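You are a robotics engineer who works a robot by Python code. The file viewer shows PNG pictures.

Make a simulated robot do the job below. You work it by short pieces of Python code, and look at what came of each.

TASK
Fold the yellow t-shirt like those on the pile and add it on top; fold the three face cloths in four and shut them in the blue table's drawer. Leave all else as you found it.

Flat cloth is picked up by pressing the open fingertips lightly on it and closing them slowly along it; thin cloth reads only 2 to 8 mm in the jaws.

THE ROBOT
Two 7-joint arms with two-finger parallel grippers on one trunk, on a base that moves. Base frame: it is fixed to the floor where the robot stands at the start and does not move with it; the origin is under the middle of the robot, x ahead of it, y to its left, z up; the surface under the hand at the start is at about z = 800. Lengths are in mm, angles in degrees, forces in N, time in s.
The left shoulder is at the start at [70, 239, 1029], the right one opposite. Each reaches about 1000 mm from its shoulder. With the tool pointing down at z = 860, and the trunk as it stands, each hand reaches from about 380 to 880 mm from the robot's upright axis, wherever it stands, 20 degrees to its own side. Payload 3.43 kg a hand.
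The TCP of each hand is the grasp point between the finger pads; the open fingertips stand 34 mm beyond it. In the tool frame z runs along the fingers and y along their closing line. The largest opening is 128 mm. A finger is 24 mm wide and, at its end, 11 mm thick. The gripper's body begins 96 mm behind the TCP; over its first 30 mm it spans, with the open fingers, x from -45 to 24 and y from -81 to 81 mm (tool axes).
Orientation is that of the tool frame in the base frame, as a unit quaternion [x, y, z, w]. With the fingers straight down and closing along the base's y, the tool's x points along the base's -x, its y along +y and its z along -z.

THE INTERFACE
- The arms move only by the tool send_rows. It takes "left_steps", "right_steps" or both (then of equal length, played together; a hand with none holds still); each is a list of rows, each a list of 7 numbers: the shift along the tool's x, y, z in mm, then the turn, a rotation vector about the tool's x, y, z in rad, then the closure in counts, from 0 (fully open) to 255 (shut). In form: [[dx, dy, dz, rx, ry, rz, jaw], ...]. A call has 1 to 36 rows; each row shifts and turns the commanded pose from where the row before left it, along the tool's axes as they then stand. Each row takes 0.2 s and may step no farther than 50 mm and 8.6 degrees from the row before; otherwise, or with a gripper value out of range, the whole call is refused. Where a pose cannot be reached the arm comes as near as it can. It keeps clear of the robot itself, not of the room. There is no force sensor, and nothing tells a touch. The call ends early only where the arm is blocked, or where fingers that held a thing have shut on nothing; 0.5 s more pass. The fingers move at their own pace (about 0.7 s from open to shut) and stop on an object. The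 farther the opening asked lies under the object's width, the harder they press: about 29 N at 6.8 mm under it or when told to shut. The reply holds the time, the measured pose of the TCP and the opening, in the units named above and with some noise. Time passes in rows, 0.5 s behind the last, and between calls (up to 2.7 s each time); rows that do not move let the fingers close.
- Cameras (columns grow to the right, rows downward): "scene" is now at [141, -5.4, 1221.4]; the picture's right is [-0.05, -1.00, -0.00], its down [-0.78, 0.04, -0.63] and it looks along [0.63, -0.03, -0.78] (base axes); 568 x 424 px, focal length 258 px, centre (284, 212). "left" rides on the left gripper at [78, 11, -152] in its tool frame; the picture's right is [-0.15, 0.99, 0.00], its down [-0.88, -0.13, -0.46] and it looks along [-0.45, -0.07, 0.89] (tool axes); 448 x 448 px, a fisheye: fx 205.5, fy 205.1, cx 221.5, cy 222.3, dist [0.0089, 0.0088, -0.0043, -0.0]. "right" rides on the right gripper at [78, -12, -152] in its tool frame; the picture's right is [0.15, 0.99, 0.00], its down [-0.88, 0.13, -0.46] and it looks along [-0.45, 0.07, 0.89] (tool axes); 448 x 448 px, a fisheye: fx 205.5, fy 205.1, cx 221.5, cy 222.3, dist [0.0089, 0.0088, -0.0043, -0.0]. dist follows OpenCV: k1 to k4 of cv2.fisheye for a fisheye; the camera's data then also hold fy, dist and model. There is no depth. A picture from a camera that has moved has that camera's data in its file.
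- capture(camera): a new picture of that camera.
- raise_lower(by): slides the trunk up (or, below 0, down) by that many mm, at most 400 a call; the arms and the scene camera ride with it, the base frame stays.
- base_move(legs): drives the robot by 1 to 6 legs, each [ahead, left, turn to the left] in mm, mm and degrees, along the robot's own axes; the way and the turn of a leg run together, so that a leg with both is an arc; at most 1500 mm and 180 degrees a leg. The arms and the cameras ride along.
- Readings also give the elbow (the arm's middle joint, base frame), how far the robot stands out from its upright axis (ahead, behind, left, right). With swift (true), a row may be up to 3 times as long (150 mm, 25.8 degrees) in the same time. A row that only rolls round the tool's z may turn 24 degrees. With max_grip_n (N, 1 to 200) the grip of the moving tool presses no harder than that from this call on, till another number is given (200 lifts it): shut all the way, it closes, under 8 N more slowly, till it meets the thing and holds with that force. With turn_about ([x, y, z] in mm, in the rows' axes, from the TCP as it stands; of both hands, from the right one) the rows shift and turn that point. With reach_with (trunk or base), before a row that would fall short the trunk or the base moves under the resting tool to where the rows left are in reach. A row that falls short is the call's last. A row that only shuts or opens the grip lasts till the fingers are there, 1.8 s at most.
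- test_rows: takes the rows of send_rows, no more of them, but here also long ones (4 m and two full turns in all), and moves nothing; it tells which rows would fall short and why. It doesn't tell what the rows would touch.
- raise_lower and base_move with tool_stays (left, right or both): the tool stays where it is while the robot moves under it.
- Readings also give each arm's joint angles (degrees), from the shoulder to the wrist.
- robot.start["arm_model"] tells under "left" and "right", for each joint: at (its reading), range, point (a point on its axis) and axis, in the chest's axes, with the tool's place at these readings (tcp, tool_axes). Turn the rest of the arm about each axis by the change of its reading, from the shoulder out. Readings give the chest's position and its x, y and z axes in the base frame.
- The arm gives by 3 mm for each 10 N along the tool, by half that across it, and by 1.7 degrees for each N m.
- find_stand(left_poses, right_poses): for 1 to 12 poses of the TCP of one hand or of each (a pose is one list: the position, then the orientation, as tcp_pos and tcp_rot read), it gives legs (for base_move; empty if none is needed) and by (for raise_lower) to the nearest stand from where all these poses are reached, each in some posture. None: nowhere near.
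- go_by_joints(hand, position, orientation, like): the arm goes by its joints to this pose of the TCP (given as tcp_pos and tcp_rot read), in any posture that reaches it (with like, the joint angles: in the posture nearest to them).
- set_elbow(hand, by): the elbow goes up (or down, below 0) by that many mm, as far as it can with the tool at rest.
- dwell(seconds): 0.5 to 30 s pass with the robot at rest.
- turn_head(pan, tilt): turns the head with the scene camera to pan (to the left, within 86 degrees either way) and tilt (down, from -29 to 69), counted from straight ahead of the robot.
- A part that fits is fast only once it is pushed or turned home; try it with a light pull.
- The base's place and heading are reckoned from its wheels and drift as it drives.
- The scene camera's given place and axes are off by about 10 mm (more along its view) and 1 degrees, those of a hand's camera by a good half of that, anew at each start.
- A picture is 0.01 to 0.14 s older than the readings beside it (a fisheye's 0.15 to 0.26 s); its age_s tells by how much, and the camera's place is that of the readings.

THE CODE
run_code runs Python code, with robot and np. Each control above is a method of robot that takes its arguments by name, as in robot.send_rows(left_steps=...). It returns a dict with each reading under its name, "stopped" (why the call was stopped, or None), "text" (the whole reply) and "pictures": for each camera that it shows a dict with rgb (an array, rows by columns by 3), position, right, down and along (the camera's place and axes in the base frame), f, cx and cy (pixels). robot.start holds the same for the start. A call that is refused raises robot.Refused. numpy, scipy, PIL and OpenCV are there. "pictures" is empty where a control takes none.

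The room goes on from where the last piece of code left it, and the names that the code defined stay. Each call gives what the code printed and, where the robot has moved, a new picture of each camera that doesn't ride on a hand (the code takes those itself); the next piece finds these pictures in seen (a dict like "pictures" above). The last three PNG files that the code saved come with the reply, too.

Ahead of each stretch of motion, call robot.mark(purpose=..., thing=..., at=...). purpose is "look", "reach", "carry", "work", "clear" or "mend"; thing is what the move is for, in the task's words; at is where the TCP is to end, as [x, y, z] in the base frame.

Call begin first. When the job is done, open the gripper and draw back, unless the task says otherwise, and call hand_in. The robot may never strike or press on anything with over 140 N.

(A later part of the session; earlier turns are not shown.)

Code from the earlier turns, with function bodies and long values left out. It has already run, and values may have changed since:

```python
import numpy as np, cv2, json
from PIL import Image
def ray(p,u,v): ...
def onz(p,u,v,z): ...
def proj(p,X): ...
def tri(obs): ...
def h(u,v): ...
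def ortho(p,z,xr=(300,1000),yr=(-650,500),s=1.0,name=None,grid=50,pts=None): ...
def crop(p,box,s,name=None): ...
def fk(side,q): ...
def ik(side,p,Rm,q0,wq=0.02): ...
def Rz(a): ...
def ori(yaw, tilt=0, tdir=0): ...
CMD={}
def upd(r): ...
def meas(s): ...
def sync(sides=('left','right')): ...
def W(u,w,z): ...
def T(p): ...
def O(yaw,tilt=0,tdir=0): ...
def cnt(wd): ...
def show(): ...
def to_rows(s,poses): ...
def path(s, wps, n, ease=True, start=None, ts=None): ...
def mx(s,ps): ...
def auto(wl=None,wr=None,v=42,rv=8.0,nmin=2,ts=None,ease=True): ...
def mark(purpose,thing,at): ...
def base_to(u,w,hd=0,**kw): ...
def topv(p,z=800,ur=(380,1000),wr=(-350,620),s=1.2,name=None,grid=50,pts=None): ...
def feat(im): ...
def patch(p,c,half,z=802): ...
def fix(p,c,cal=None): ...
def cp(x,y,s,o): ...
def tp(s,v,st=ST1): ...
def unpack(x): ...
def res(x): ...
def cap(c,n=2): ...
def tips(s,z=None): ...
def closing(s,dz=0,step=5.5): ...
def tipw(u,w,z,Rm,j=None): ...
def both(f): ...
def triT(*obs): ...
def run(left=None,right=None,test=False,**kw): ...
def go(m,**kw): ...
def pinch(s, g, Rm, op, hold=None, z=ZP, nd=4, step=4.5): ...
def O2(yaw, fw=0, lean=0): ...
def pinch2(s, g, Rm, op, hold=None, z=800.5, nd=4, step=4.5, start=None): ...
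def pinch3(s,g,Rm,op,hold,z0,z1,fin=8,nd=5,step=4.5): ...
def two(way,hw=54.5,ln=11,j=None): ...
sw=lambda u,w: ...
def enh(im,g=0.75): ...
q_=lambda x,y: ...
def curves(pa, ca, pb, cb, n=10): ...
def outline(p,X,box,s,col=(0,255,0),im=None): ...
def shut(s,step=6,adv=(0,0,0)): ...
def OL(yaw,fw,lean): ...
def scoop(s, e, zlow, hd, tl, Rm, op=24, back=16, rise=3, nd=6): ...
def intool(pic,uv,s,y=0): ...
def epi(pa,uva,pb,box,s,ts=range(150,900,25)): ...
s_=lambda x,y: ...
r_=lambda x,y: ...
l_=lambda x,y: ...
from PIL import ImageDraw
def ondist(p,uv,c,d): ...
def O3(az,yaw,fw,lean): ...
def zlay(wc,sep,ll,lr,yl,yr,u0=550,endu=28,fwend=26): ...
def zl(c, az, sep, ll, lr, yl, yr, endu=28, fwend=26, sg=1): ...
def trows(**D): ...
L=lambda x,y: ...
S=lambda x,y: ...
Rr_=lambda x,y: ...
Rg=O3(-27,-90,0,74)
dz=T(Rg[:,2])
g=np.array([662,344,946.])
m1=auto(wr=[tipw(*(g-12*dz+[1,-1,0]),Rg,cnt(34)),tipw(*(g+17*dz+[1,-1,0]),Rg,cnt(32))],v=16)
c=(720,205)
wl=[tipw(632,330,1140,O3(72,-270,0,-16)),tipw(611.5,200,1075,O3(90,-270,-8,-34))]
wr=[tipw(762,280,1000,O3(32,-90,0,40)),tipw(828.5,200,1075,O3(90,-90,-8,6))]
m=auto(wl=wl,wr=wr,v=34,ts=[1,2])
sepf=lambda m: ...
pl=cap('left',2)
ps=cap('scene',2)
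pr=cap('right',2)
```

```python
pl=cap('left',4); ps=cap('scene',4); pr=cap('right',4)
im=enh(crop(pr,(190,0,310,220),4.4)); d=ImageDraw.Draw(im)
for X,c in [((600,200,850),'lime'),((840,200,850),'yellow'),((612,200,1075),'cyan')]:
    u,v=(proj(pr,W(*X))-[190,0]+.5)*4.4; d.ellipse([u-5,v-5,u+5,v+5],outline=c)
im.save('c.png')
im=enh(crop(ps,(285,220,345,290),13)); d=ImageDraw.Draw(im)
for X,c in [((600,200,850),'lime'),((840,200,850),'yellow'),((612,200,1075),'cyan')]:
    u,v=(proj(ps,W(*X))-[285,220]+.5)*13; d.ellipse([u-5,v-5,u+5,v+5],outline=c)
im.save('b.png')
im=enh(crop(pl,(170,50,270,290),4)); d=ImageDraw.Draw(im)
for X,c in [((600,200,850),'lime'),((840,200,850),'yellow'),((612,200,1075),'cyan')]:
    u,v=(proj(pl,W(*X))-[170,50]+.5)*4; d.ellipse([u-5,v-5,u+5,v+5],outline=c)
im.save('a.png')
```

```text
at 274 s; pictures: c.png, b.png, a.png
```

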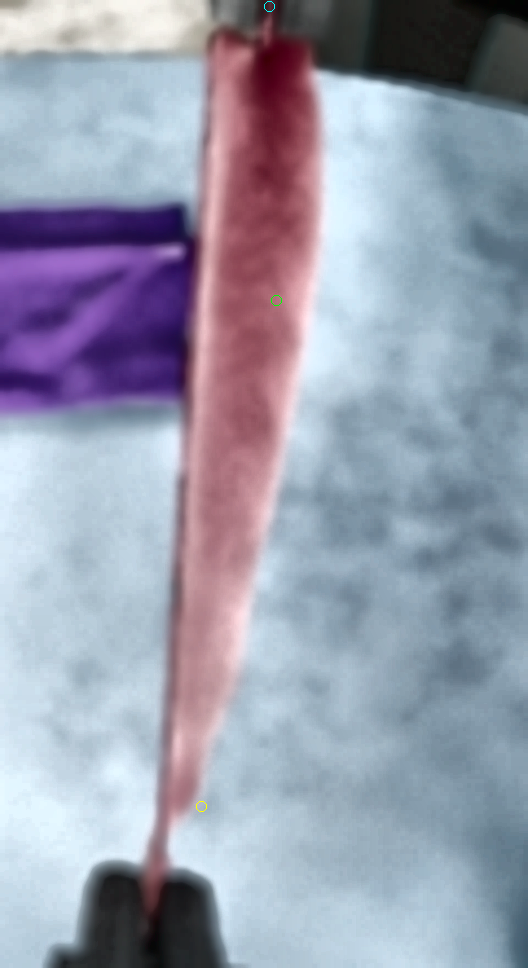

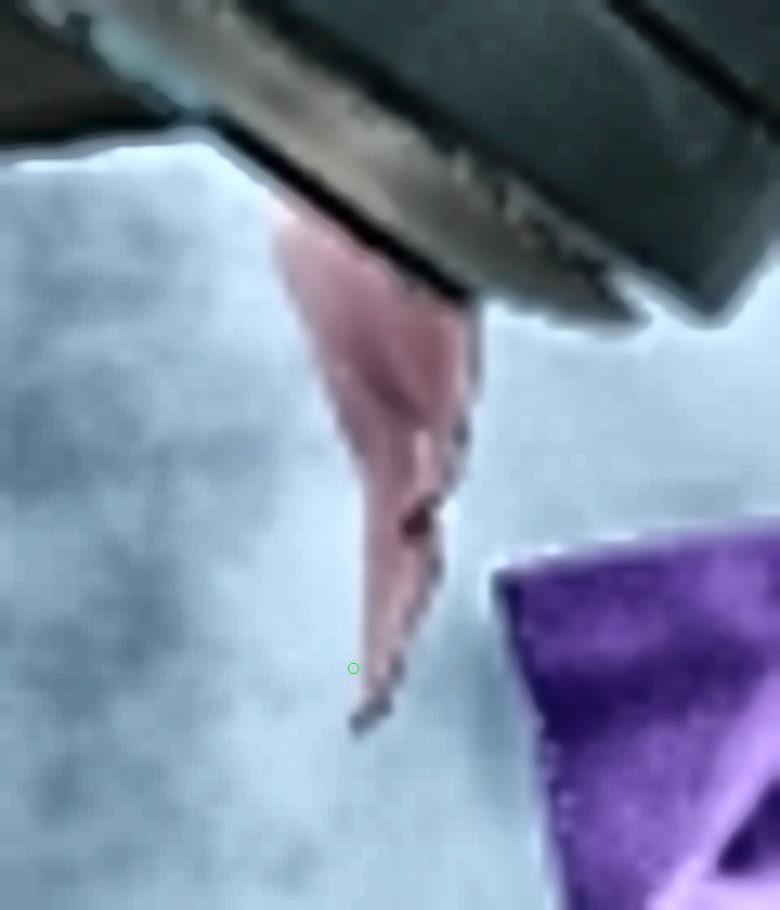

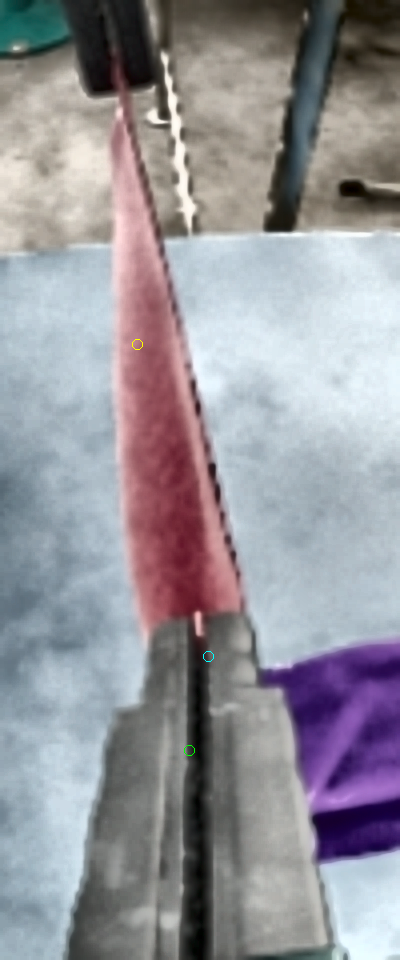

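```python
def zw(P,c=(720,205),az=90,sep=217,ll=-34,lr=6,yl=-270,yr=-90,jaw=None):
    n=np.array([np.cos(np.radians(az)),np.sin(np.radians(az))]); t=np.array([-n[1],n[0]])
    f=lambda s,y,l:[tipw(*(np.array(c)+n*d+t*s*sep/2),z,O3(az,y,fw,l),jaw) for d,z,fw in P]
    return dict(wl=f(1,yl,ll),wr=f(-1,yr,lr))
m=auto(**zw([(-10,1048,-12),(5,1020,-14),(50,978,-16),(112,925,-16),(142,900,-12)]),v=24)
mark('work','pink face cloth: lay its lower half',m['right'][-1][0])
go(m); show()
pl=cap('left',2); ps=cap('scene',2); pr=cap('right',2)
topv(pr,802,(540,900),(120,420),2.6,'c.png')
topv(pl,802,(540,900),(120,420),2.6,'a.png')
topv(ps,802,(540,900),(120,420),2.6,'b.png')
```

```text
left uwz [592.9 352.9 928. ] cmd [592.5 352.9 927.6] w 1.9 q [81, 23, -122, 142, 23, -89, -47]
right uwz [831.  355.5 933.4] cmd [832.1 354.  933.1] w 1.9 q [81, -9, -98, 45, -93, 92, -124]
t 278.1 base [153. 292.] -22.1 chest z 1298.8
at 278 s; pictures: scene, c.png, a.png, b.png
```

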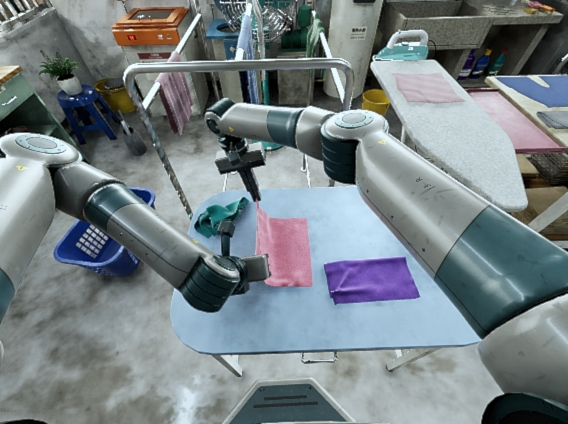

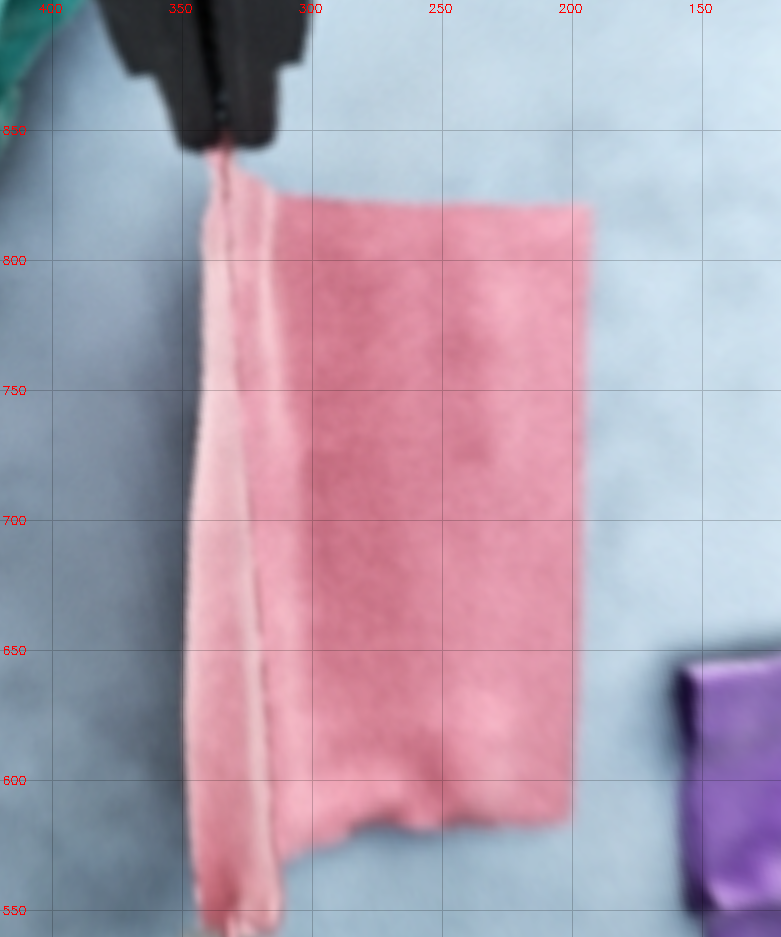

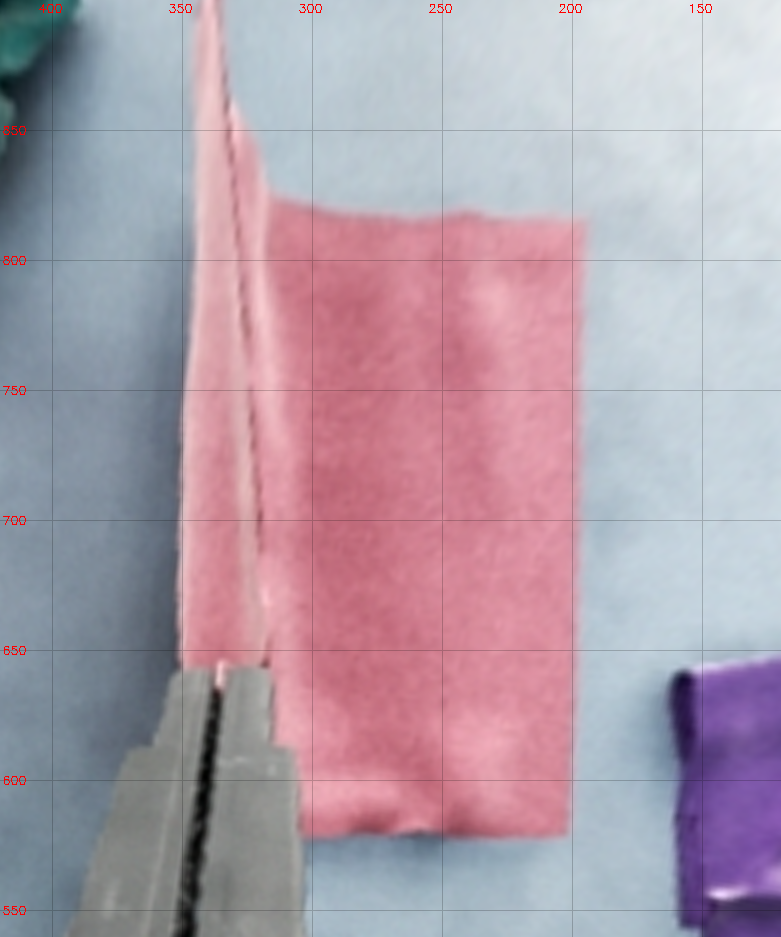

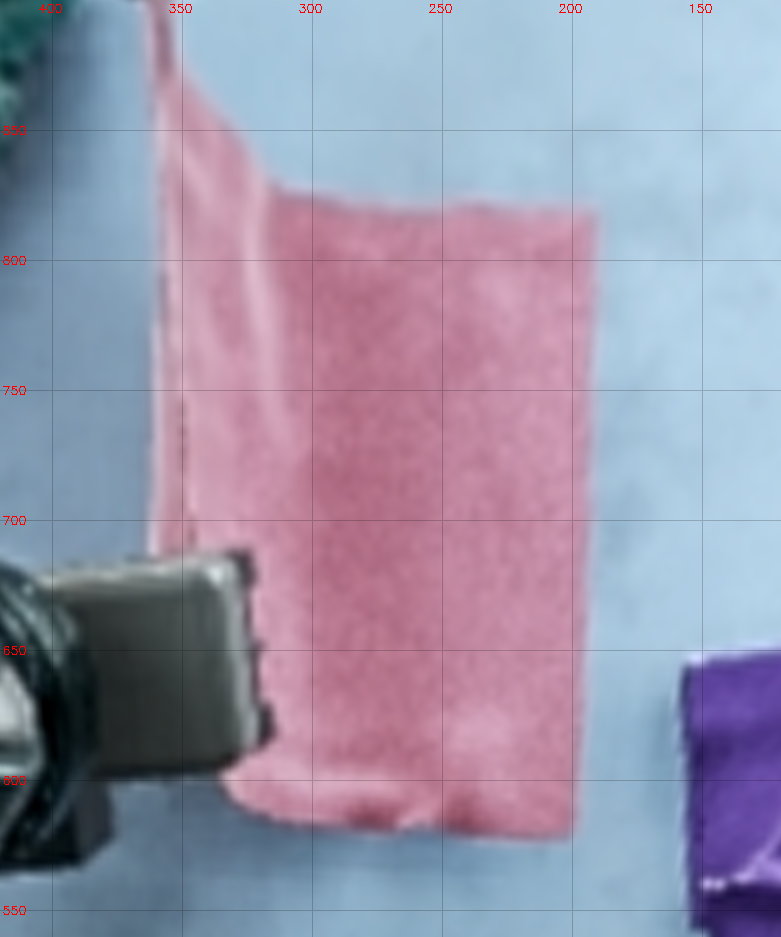

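```python
k=zw([(118,903,0),(76,880,12),(44,845,21),(24,815,25)],c=(705,197),az=91.5)
m=auto(**k,v=22)
print(T(m['left'][-1][0]+34*m['left'][-1][1][:,2]).round(),T(m['right'][-1][0]+34*m['right'][-1][1][:,2]).round())
mark('work','pink face cloth: fold in half',m['right'][-1][0])
go(m); show()
pl=cap('left',2); ps=cap('scene',2); pr=cap('right',2)
topv(pr,803,(540,900),(120,420),2.6,'c.png')
topv(pl,803,(540,900),(120,420),2.6,'a.png')
topv(ps,803,(540,900),(120,420),2.6,'b.png')
```

```text
[596. 218. 815.] [813. 224. 815.]
left uwz [577.9 204.2 841. ] cmd [577.2 205.7 840.5] w 1.9 q [74, -17, -124, 100, 54, -106, -58]
right uwz [815.6 210.8 845.4] cmd [816.8 209.6 845.6] w 1.9 q [66, 25, -84, 70, -85, 67, -144]
t 281.8 base [153. 292.] -22.1 chest z 1297.7
at 282 s; pictures: scene, c.png, a.png, b.png
```

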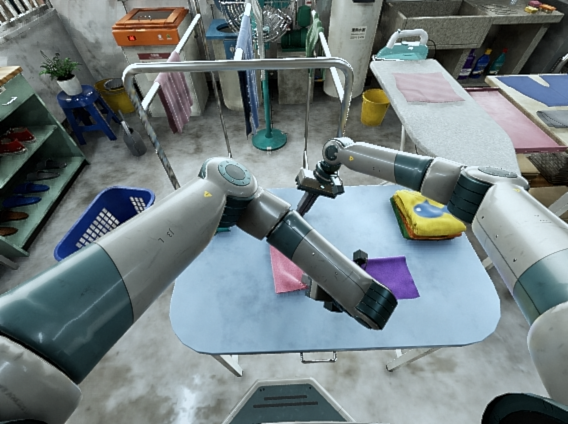

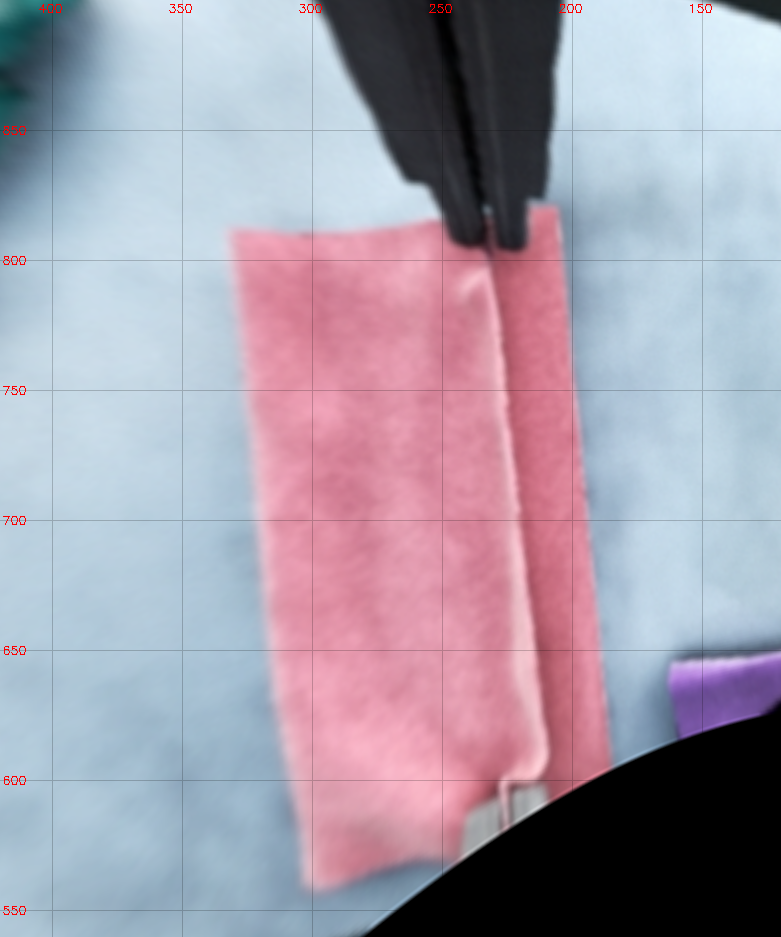

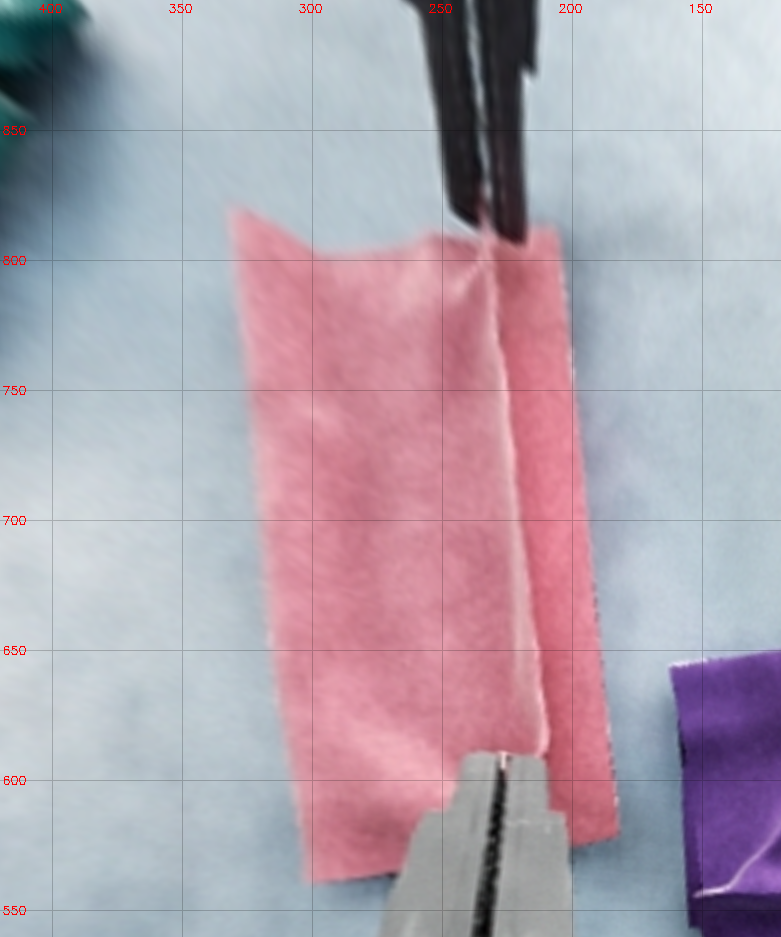

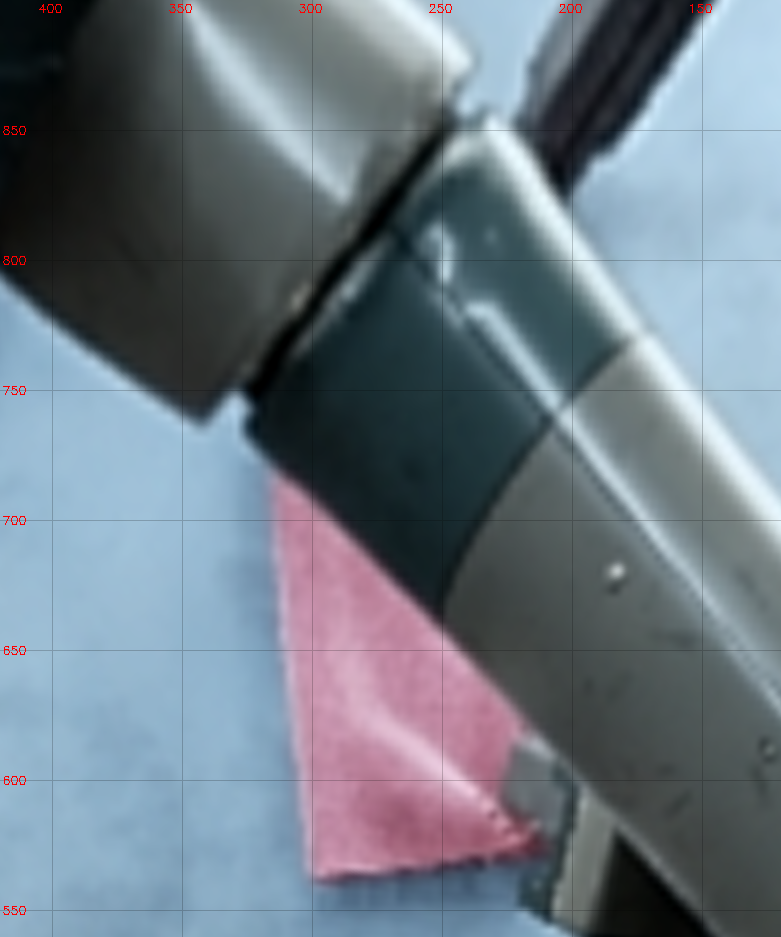

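```python
pL,RL=CMD['left']; pR,RR=CMD['right']
rl=[(pL+W(0,-6,1),RL,255),(pL+W(0,-9,4),RL,cnt(10)),(pL+W(-1,-11,7),RL,cnt(18))]
rr=[(pR+W(0,-1,0),RR,255),(pR+W(0,-2,2),RR,cnt(10)),(pR+W(0,-3,4),RR,cnt(18))]
rl+=path('left',[(pL+W(-14,-30,26),RL,cnt(20)),tipw(570,215,930,O3(85,-270,10,-25),cnt(24))],7,start=rl[-1])
rr+=path('right',[(pR+W(3,-22,26),RR,cnt(20)),tipw(810,150,930,O3(80,-90,10,6),cnt(24))],7,start=rr[-1])
mark('clear','pink face cloth',rr[-1][0])
go(dict(left=rl,right=rr)); show()
pl=cap('left',2); ps=cap('scene',2); pr=cap('right',2)
topv(pr,803,(520,900),(120,420),2.5,'c.png')
topv(pl,803,(520,900),(120,420),2.5,'a.png')
```

```text
left uwz [556.2 210.5 960.1] cmd [555.2 210.9 960.3] w 24.5 q [86, -7, -109, 122, 62, -100, -55]
right uwz [812.  144.8 963.1] cmd [812.5 143.6 963.3] w 24.2 q [79, 32, -88, 84, -89, 80, -119]
t 285.3 base [153. 292.] -22.1 chest z 1298.5
at 285 s; pictures: scene, c.png, a.png
```

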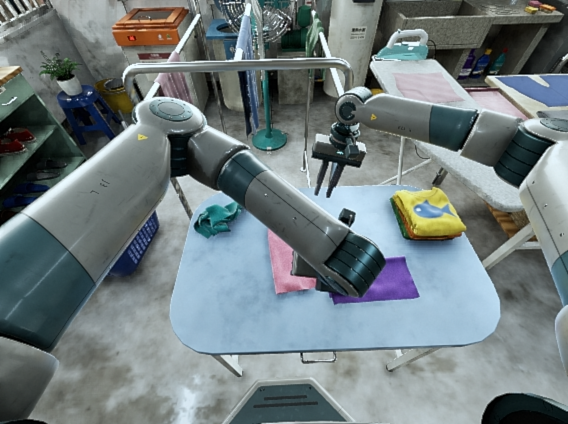

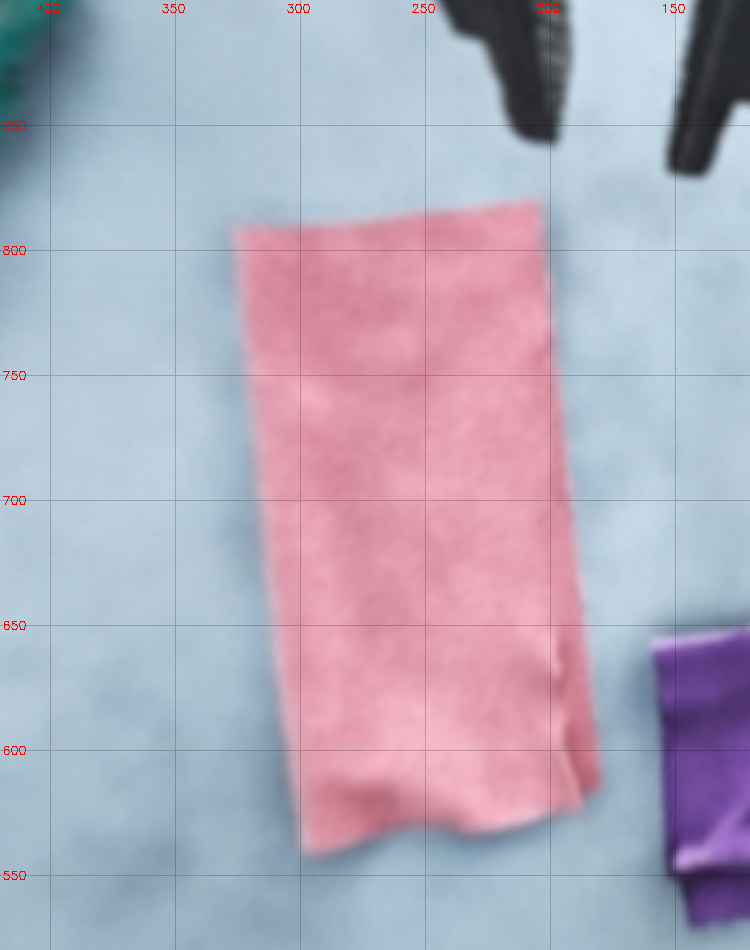

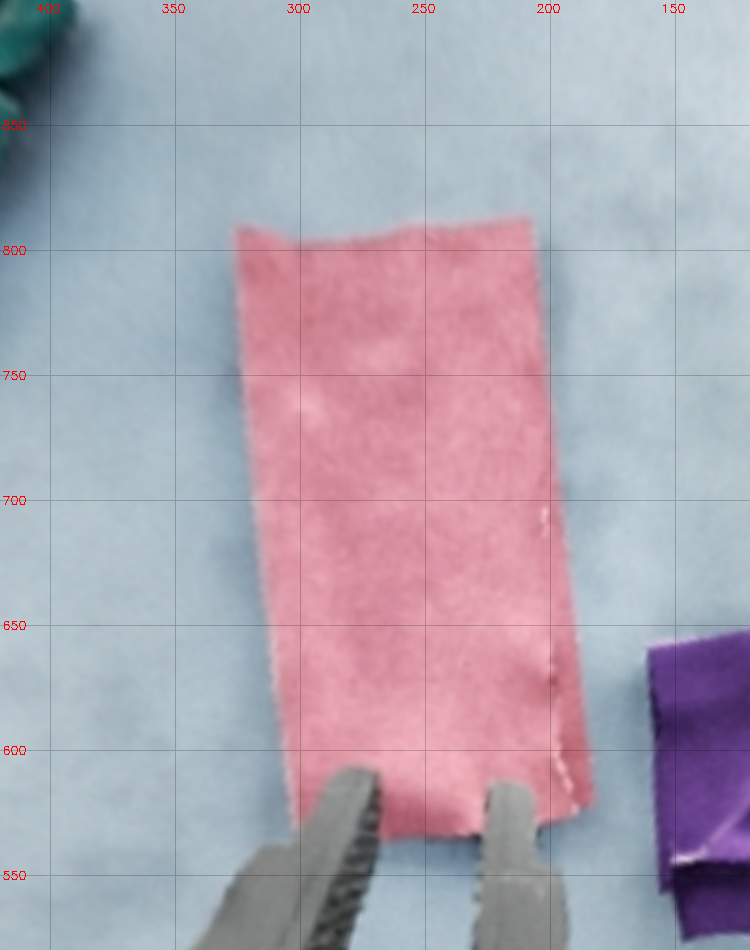

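```python
pl=cap('left',5); ps=cap('scene',6); pr=cap('right',5)
def around(p,X,r,s,name,g=0.6):
    u,v=proj(p,W(*X)); b=(int(u-r),int(v-r),int(u+r),int(v+r))
    im=enh(Image.fromarray((255*(np.asarray(crop(p,b,s))/255.)**g).astype(np.uint8))); im.save(name); return b[:2]
X=(835,480,815)
print(around(ps,X,38,12,'b.png'),around(pl,X,55,8,'a.png'),around(pr,X,55,8,'c.png'))
PT=dict(ps=ps,pl=pl,pr=pr)
```

```text
(181, 177) (42, 71) (311, 135)
at 285 s; pictures: b.png, a.png, c.png
```

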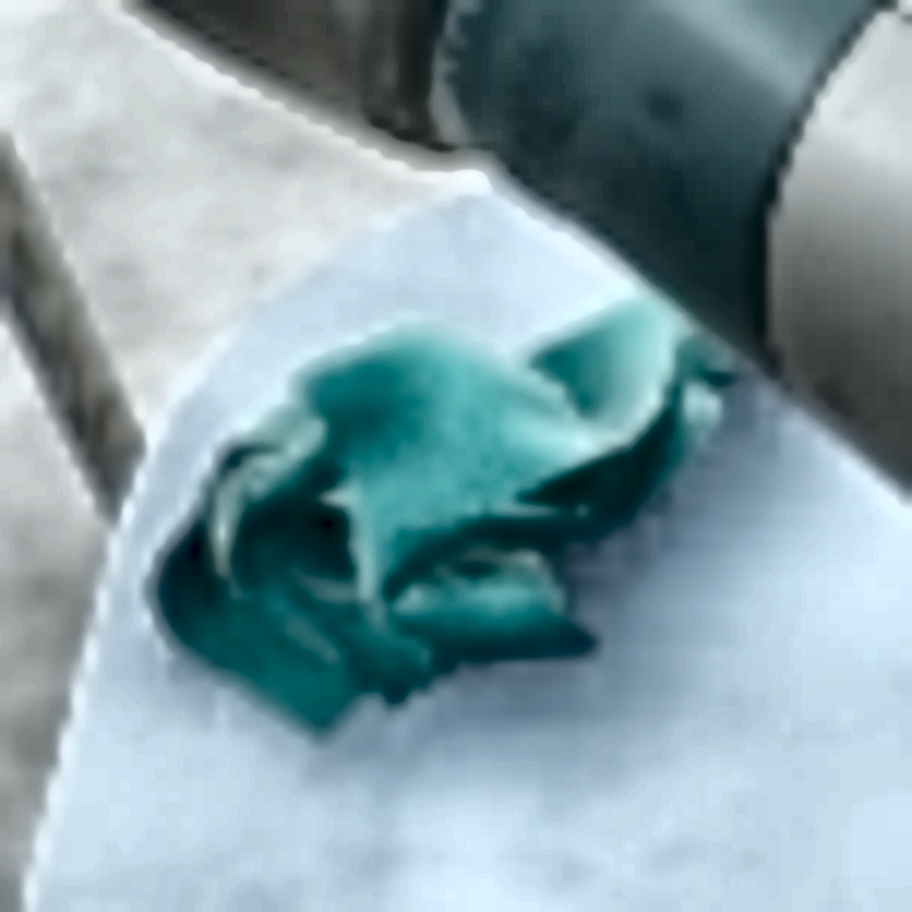

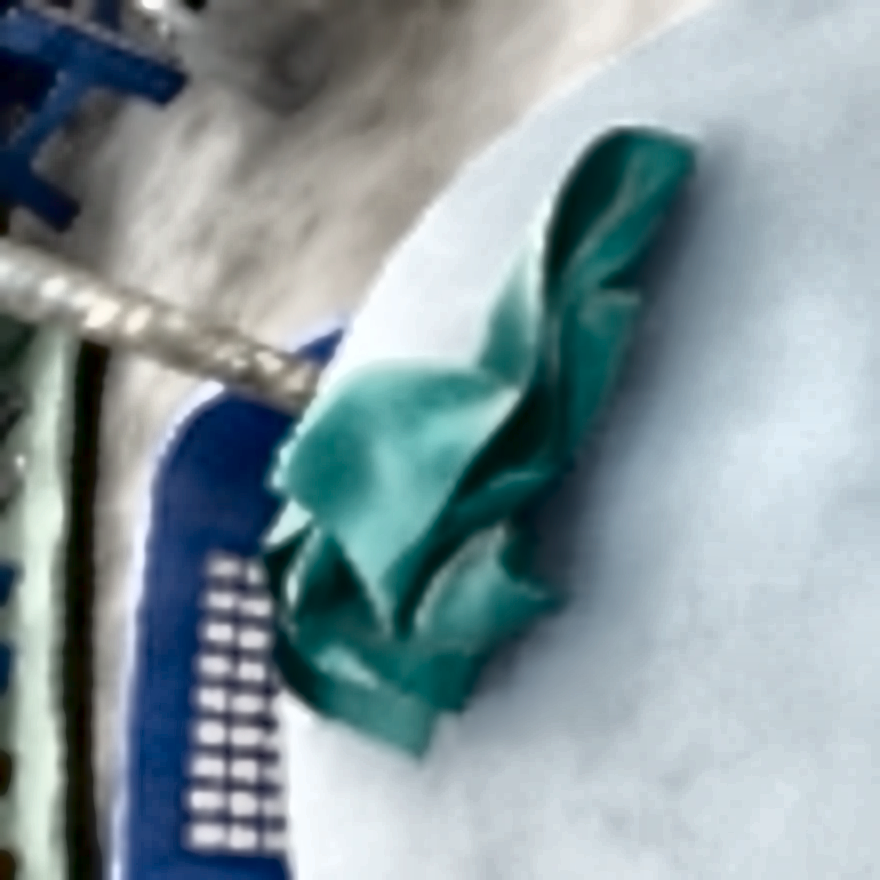

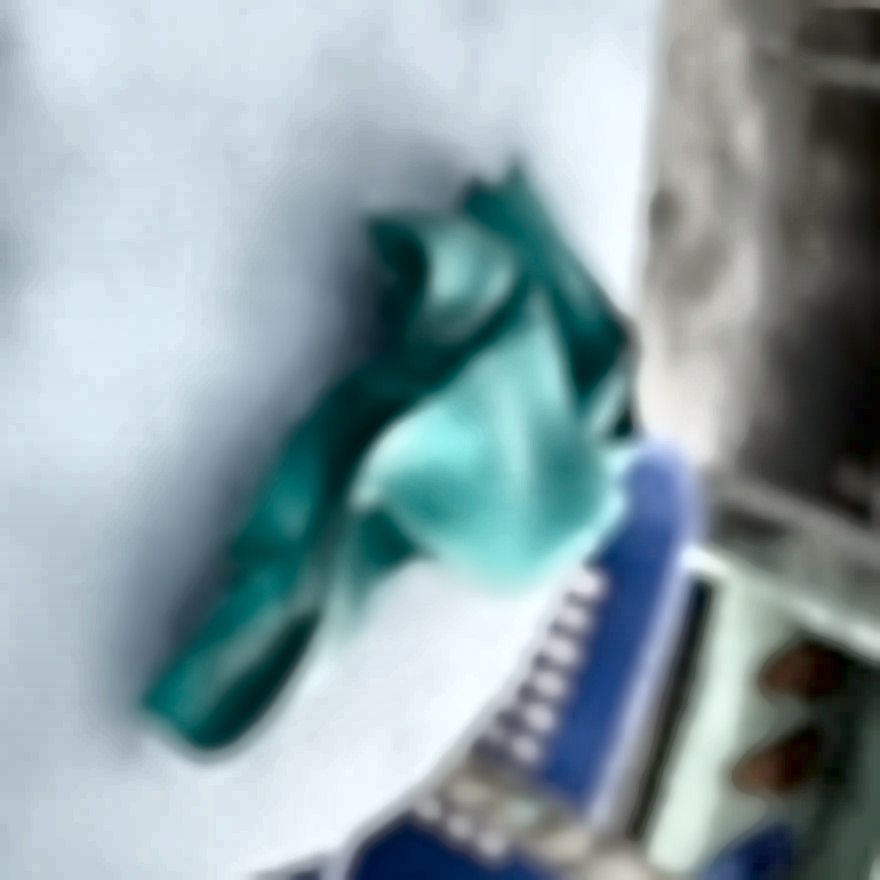

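```python
S=lambda x,y:(ps,cp(x,y,12,(181,177))); L=lambda x,y:(pl,cp(x,y,8,(42,71))); Rr_=lambda x,y:(pr,cp(x,y,8,(311,135)))
print('top corner',triT(S(378,620),L(400,638),Rr_(540,285)))
print('near corner',triT(S(320,737),L(420,757),Rr_(517,158)))
print('near 2',triT(S(400,700),L(462,708),Rr_(472,185)))
print('right tip',triT(S(595,645),L(565,600),Rr_(368,218)))
print('far tip',triT(L(693,150),Rr_(145,703)))
print('edge hump',triT(S(600,450),L(525,390),Rr_(365,480)))
print('left edge',triT(S(335,495),L(330,530),Rr_(580,420)))
print('top hump',triT(S(415,320),L(385,362),Rr_(515,588)))
```

```text
top corner (array([785., 502., 817.]), [4.2, 2.4, 5.9])
near corner (array([757., 516., 798.]), [1.1, 2.2, 1.3])
near 2 (array([765., 496., 799.]), [2.1, 3.5, 1.6])
right tip (array([775., 443., 808.]), [2.1, 3.8, 2.3])
far tip (array([907., 397., 796.]), [1.0, 1.0])
edge hump (array([840., 446., 814.]), [2.2, 2.3, 2.9])
left edge (array([820., 514., 831.]), [5.0, 1.0, 4.1])
top hump (array([870., 495., 832.]), [3.7, 5.6, 2.9])
at 285 s; pictures: none, as the robot has not moved
```

```python
Rl=O2(-90,0,0)
wl=[tipw(660,370,960,O2(-135,5,0)),tipw(765,490,875,Rl,cnt(40))]
wr=[tipw(760,170,990,O2(-45,0,15),cnt(34))]
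m=auto(wl=wl,wr=wr)
mark('reach','teal face cloth corner',wl[-1][0])
go(m); show()
pl=cap('left',5); ps=cap('scene',5)
topv(pl,808,(720,940),(380,600),4.2,'a.png')
print(around(pl,(790,500,810),55,8,'c.png'))
```

```text
left uwz [765.6 490.2 909.8] cmd [765. 490. 909.] w 38.4 q [75, 37, -90, 97, 77, -82, -30]
right uwz [ 759.4  163.1 1022.8] cmd [ 760.   161.2 1022.8] w 33.3 q [82, 38, -86, 102, -90, 77, -72]
t 289.7 base [153. 292.] -22.1 chest z 1298.3
(184, 127)
at 290 s; pictures: scene, a.png, c.png
```

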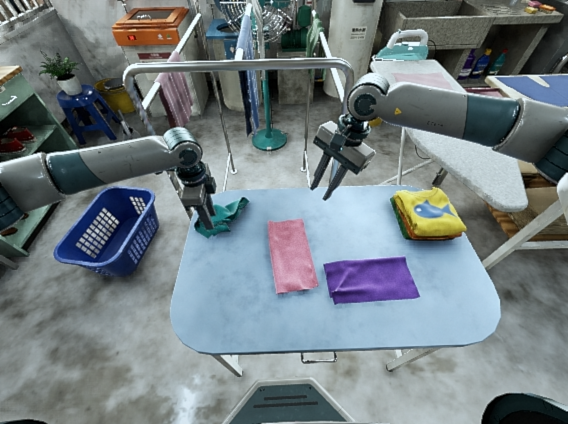

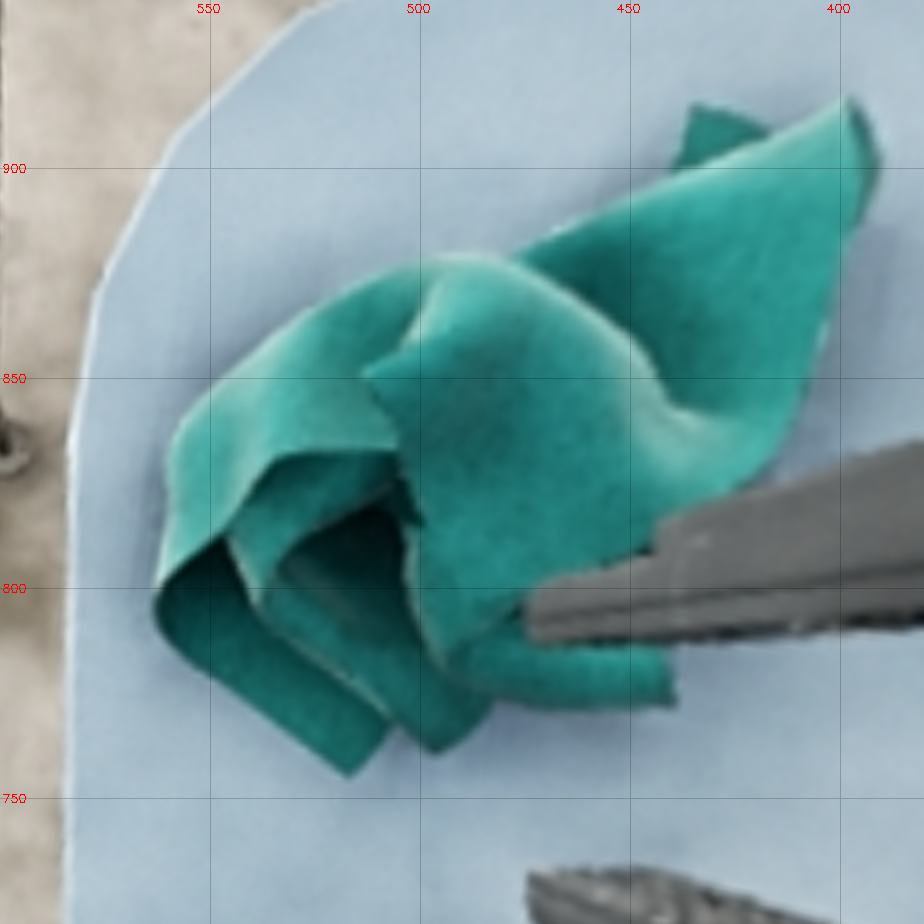

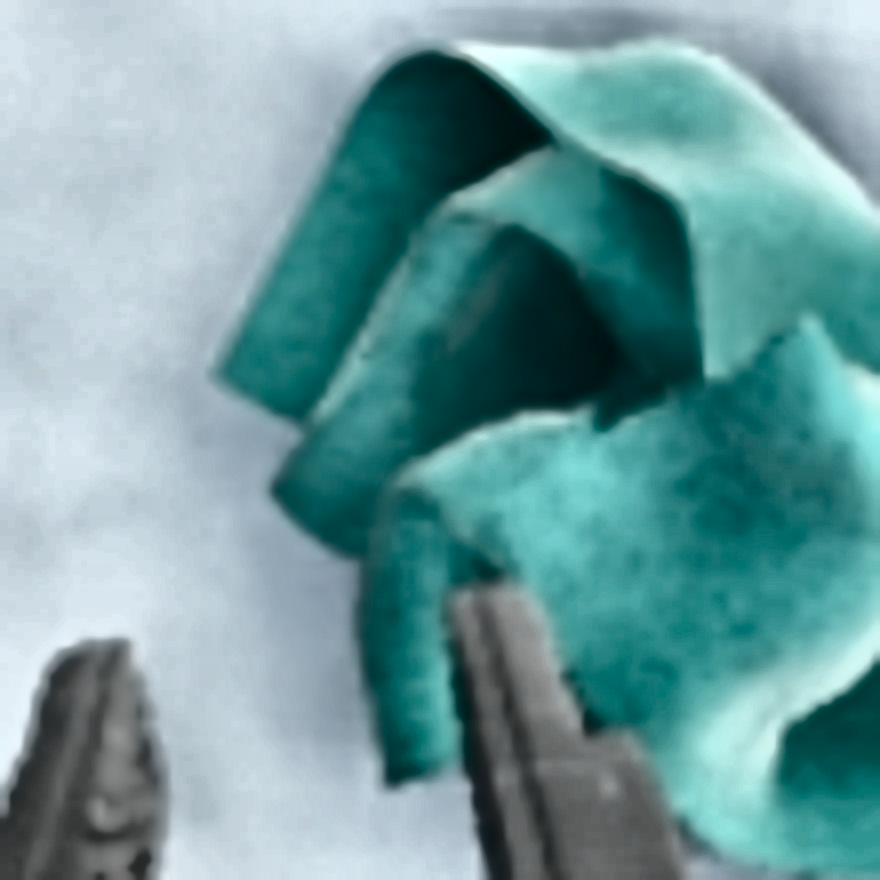

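```python
print([T(onz(pl,*cp(x,y,8,(184,127)),801.5)).round(1).tolist() for x,y in[(212,375),(300,215),(298,422),(272,492)]])
Rl=O2(-36,0,0); e1=np.array([.588,.809]); nin=np.array([.809,-.588]); C=np.array([756.,517.])
g=C+e1*12-nin*2
m=auto(wl=[tipw(*g,832,Rl,cnt(28))],v=20)
mark('reach','teal face cloth corner',tipw(*g,801,Rl)[0])
go(m); show()
pl2=pl; pl=cap('left',5)
topv(pl,801.5,(720,830),(470,580),8,'a.png',grid=10)
print(around(pl,(770,520,805),45,10,'c.png'))
print(np.round(tips('left'),1))
```

```text
[[754.2, 515.7, 801.5], [772.5, 539.5, 801.5], [766.8, 505.5, 801.5], [760.6, 494.2, 801.5]]
left uwz [762.2 527.8 867.1] cmd [761.4 527.9 866. ] w 29.4 q [68, 40, -87, 94, 73, -80, 19]
right uwz [ 759.5  162.2 1022.8] cmd [ 760.   161.2 1022.8] w 33.3 q [82, 38, -86, 102, -90, 77, -72]
t 292.1 base [153. 292.] -22.1 chest z 1298.8
(176, 167)
[[763.1 508.7 833.2]
 [780.4 532.4 833. ]
 [743.7 522.8 833.2]
 [761.  546.6 833. ]]
at 292 s; pictures: scene, a.png, c.png
```

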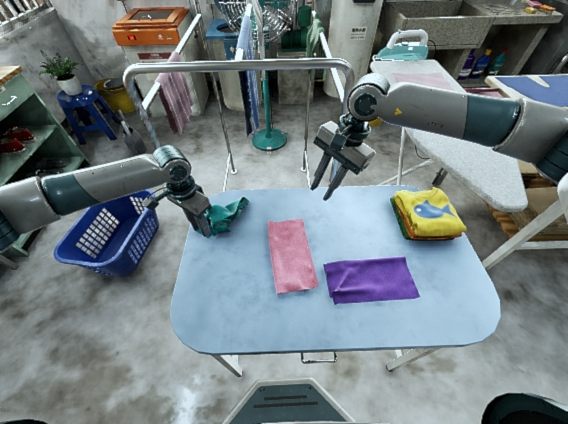

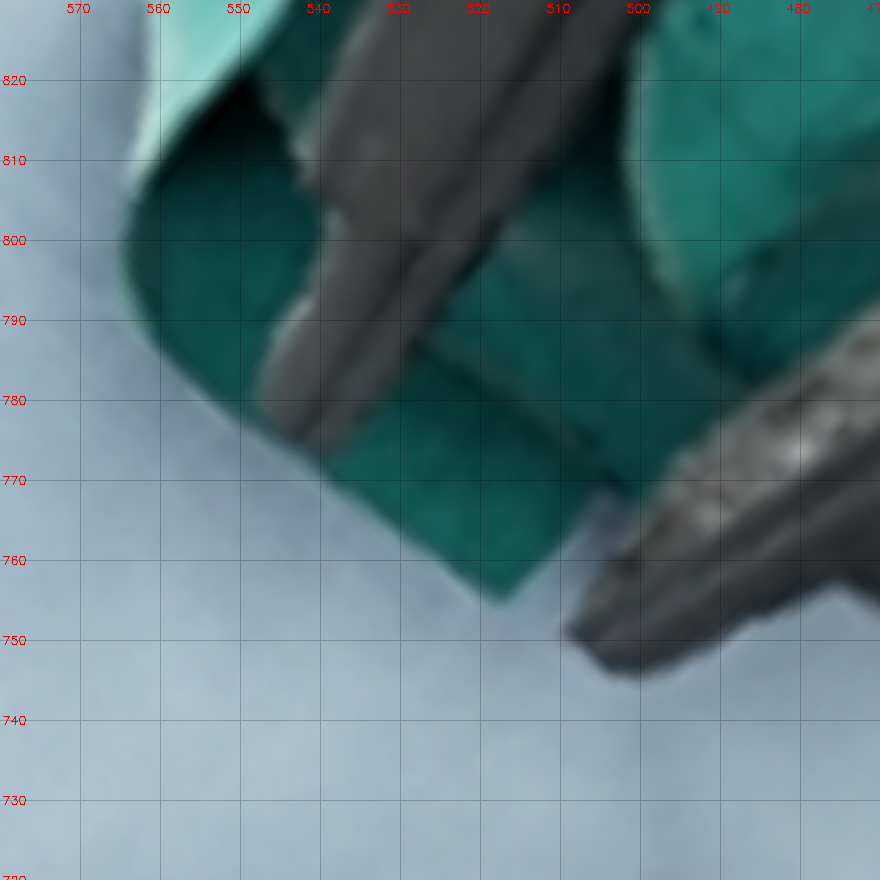

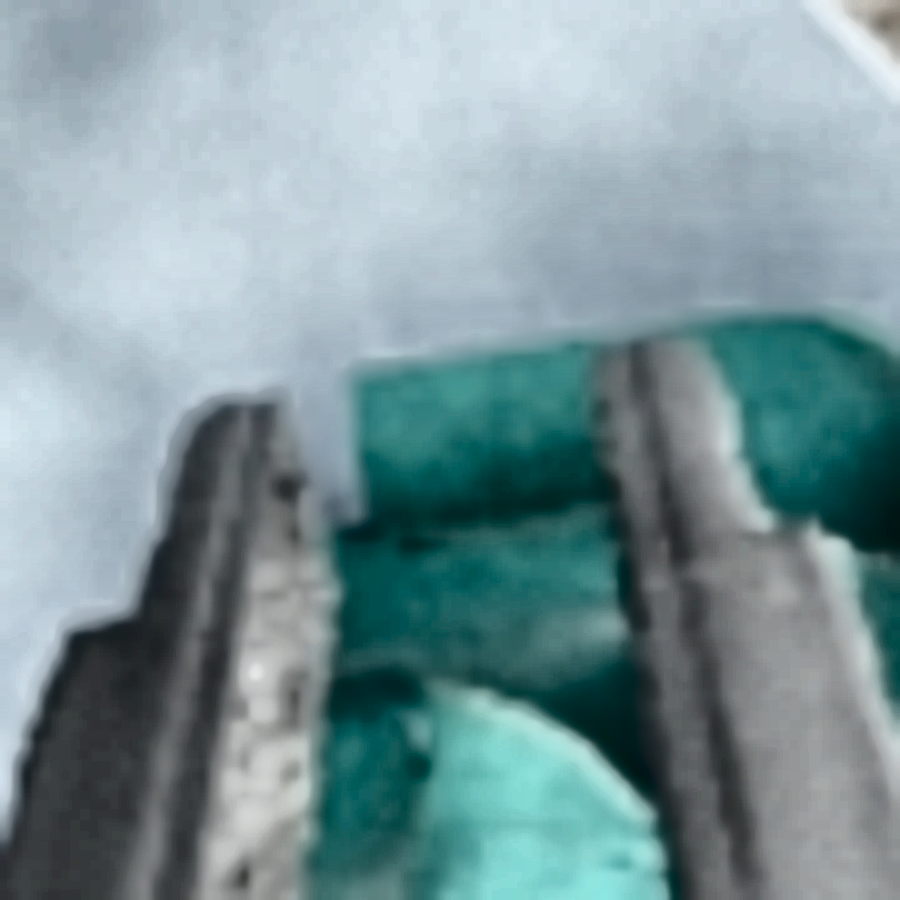

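```python
C=np.array([754.5,517.]); g=C+e1*12+nin*1.5
op=29
a=path('left',[tipw(*g,800.3,Rl,cnt(op))],4); p=a[-1][0]; hv=W(*-e1,0)
for wd in (25,21,17,13,9): a.append((p+hv*(op-wd)/2,Rl,cnt(wd)))
a.append((a[-1][0]+hv*2,Rl,255))
run(left=a); show()
pl=cap('left',4); ps=cap('scene',4); pr=cap('right',4)
print(around(pl,(760,520,805),45,10,'c.png'),around(ps,(770,510,810),30,14,'b.png'),around(pr,(770,510,810),30,14,'a.png'))
```

```text
left uwz [756.3 516.3 835.6] cmd [755.7 516.1 834.3] w 0.0 q [66, 39, -89, 94, 70, -77, 21]
right uwz [ 759.3  162.2 1022.9] cmd [ 760.   161.2 1022.8] w 33.3 q [82, 38, -86, 102, -90, 77, -72]
t 294.4 base [153. 292.] -22.1 chest z 1298.1
(181, 170) (178, 202) (298, 66)
at 294 s; pictures: scene, c.png, b.png, a.png
```

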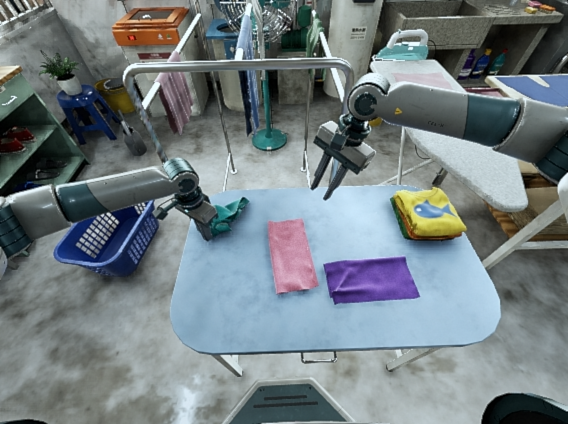

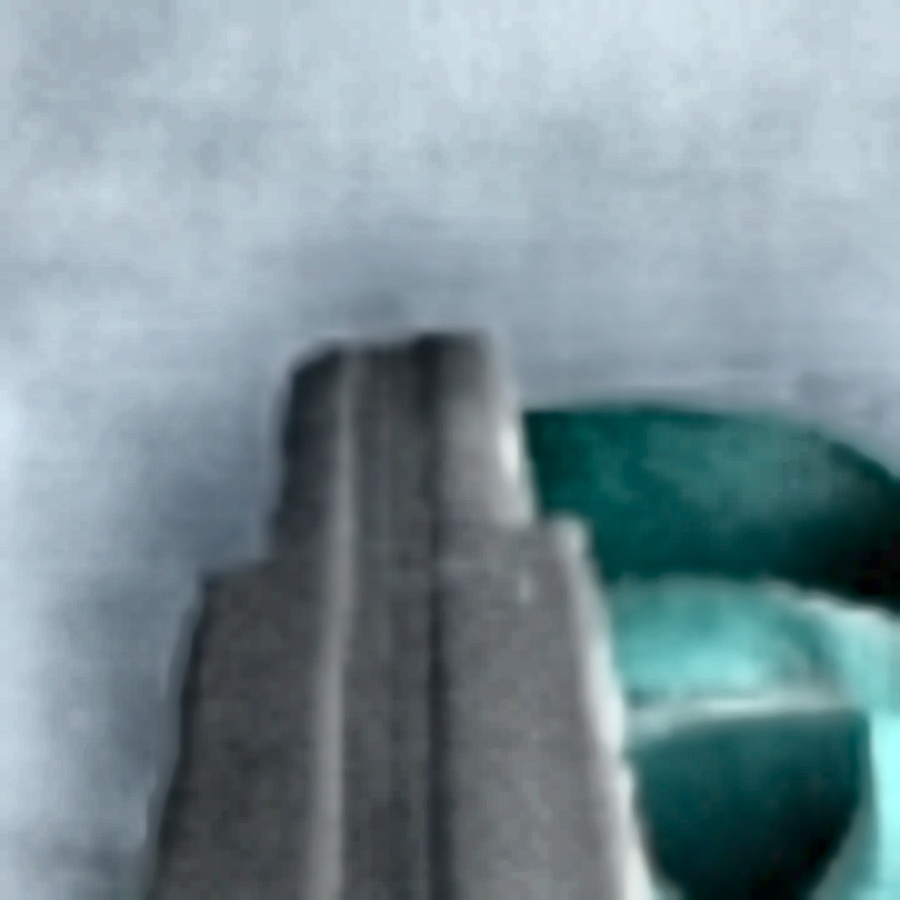

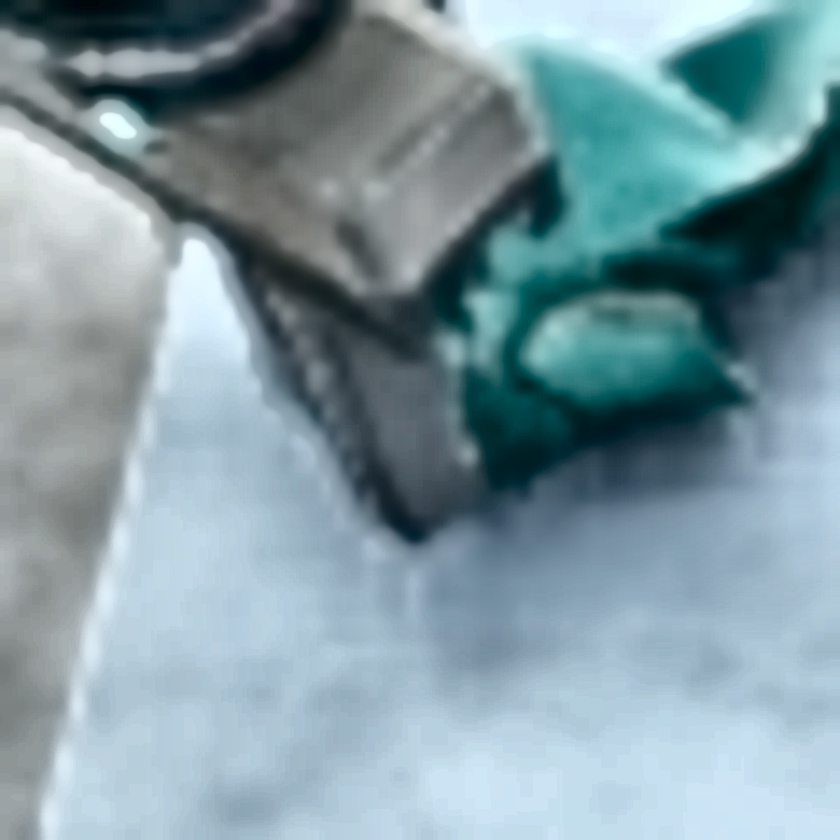

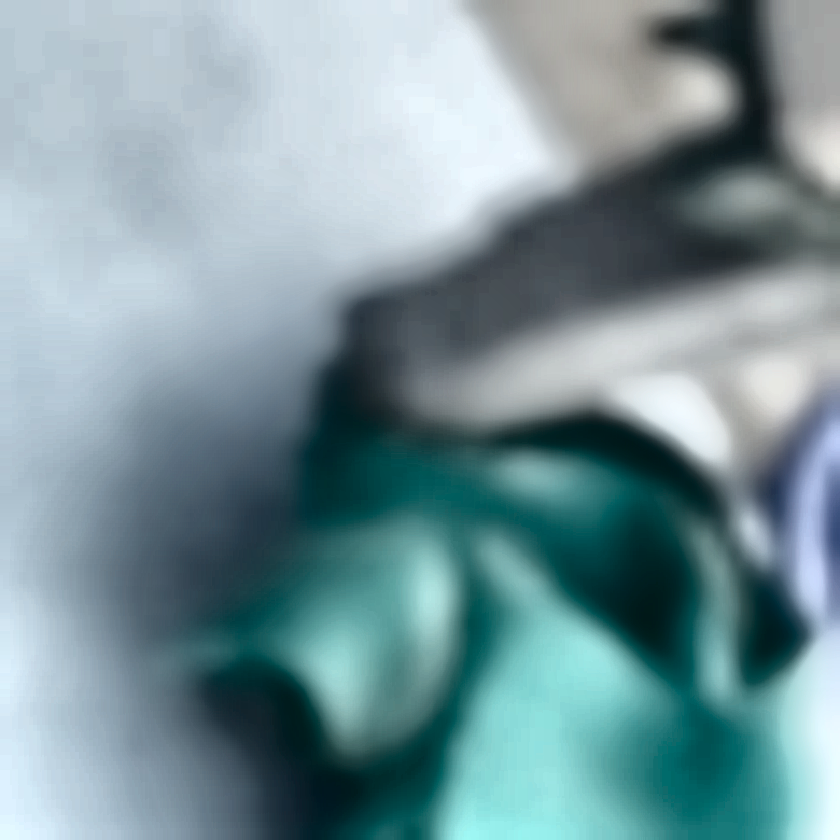

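```python
mark('mend','teal face cloth corner',tipw(*g,799,Rl)[0])
a=path('left',[tipw(756,516.5,809,Rl,cnt(6)),tipw(*g,818,Rl,cnt(31))],4)
run(left=a); show()
pl=cap('left',5)
topv(pl,801.5,(720,830),(470,580),8,'a.png',grid=10)
print(around(pl,(770,520,805),45,10,'c.png'))
print(np.round(tips('left'),1))
```

```text
left uwz [762.7 526.  852.4] cmd [762.8 525.8 852. ] w 31.0 q [68, 40, -88, 94, 72, -79, 19]
right uwz [ 759.5  162.3 1022.9] cmd [ 760.   161.2 1022.8] w 33.3 q [82, 38, -86, 102, -90, 77, -72]
t 295.6 base [153. 292.] -22.1 chest z 1298.0
(177, 171)
[[763.3 506.3 818.4]
 [781.5 531.4 818.4]
 [743.9 520.5 818.4]
 [762.1 545.5 818.4]]
at 296 s; pictures: scene, a.png, c.png
```

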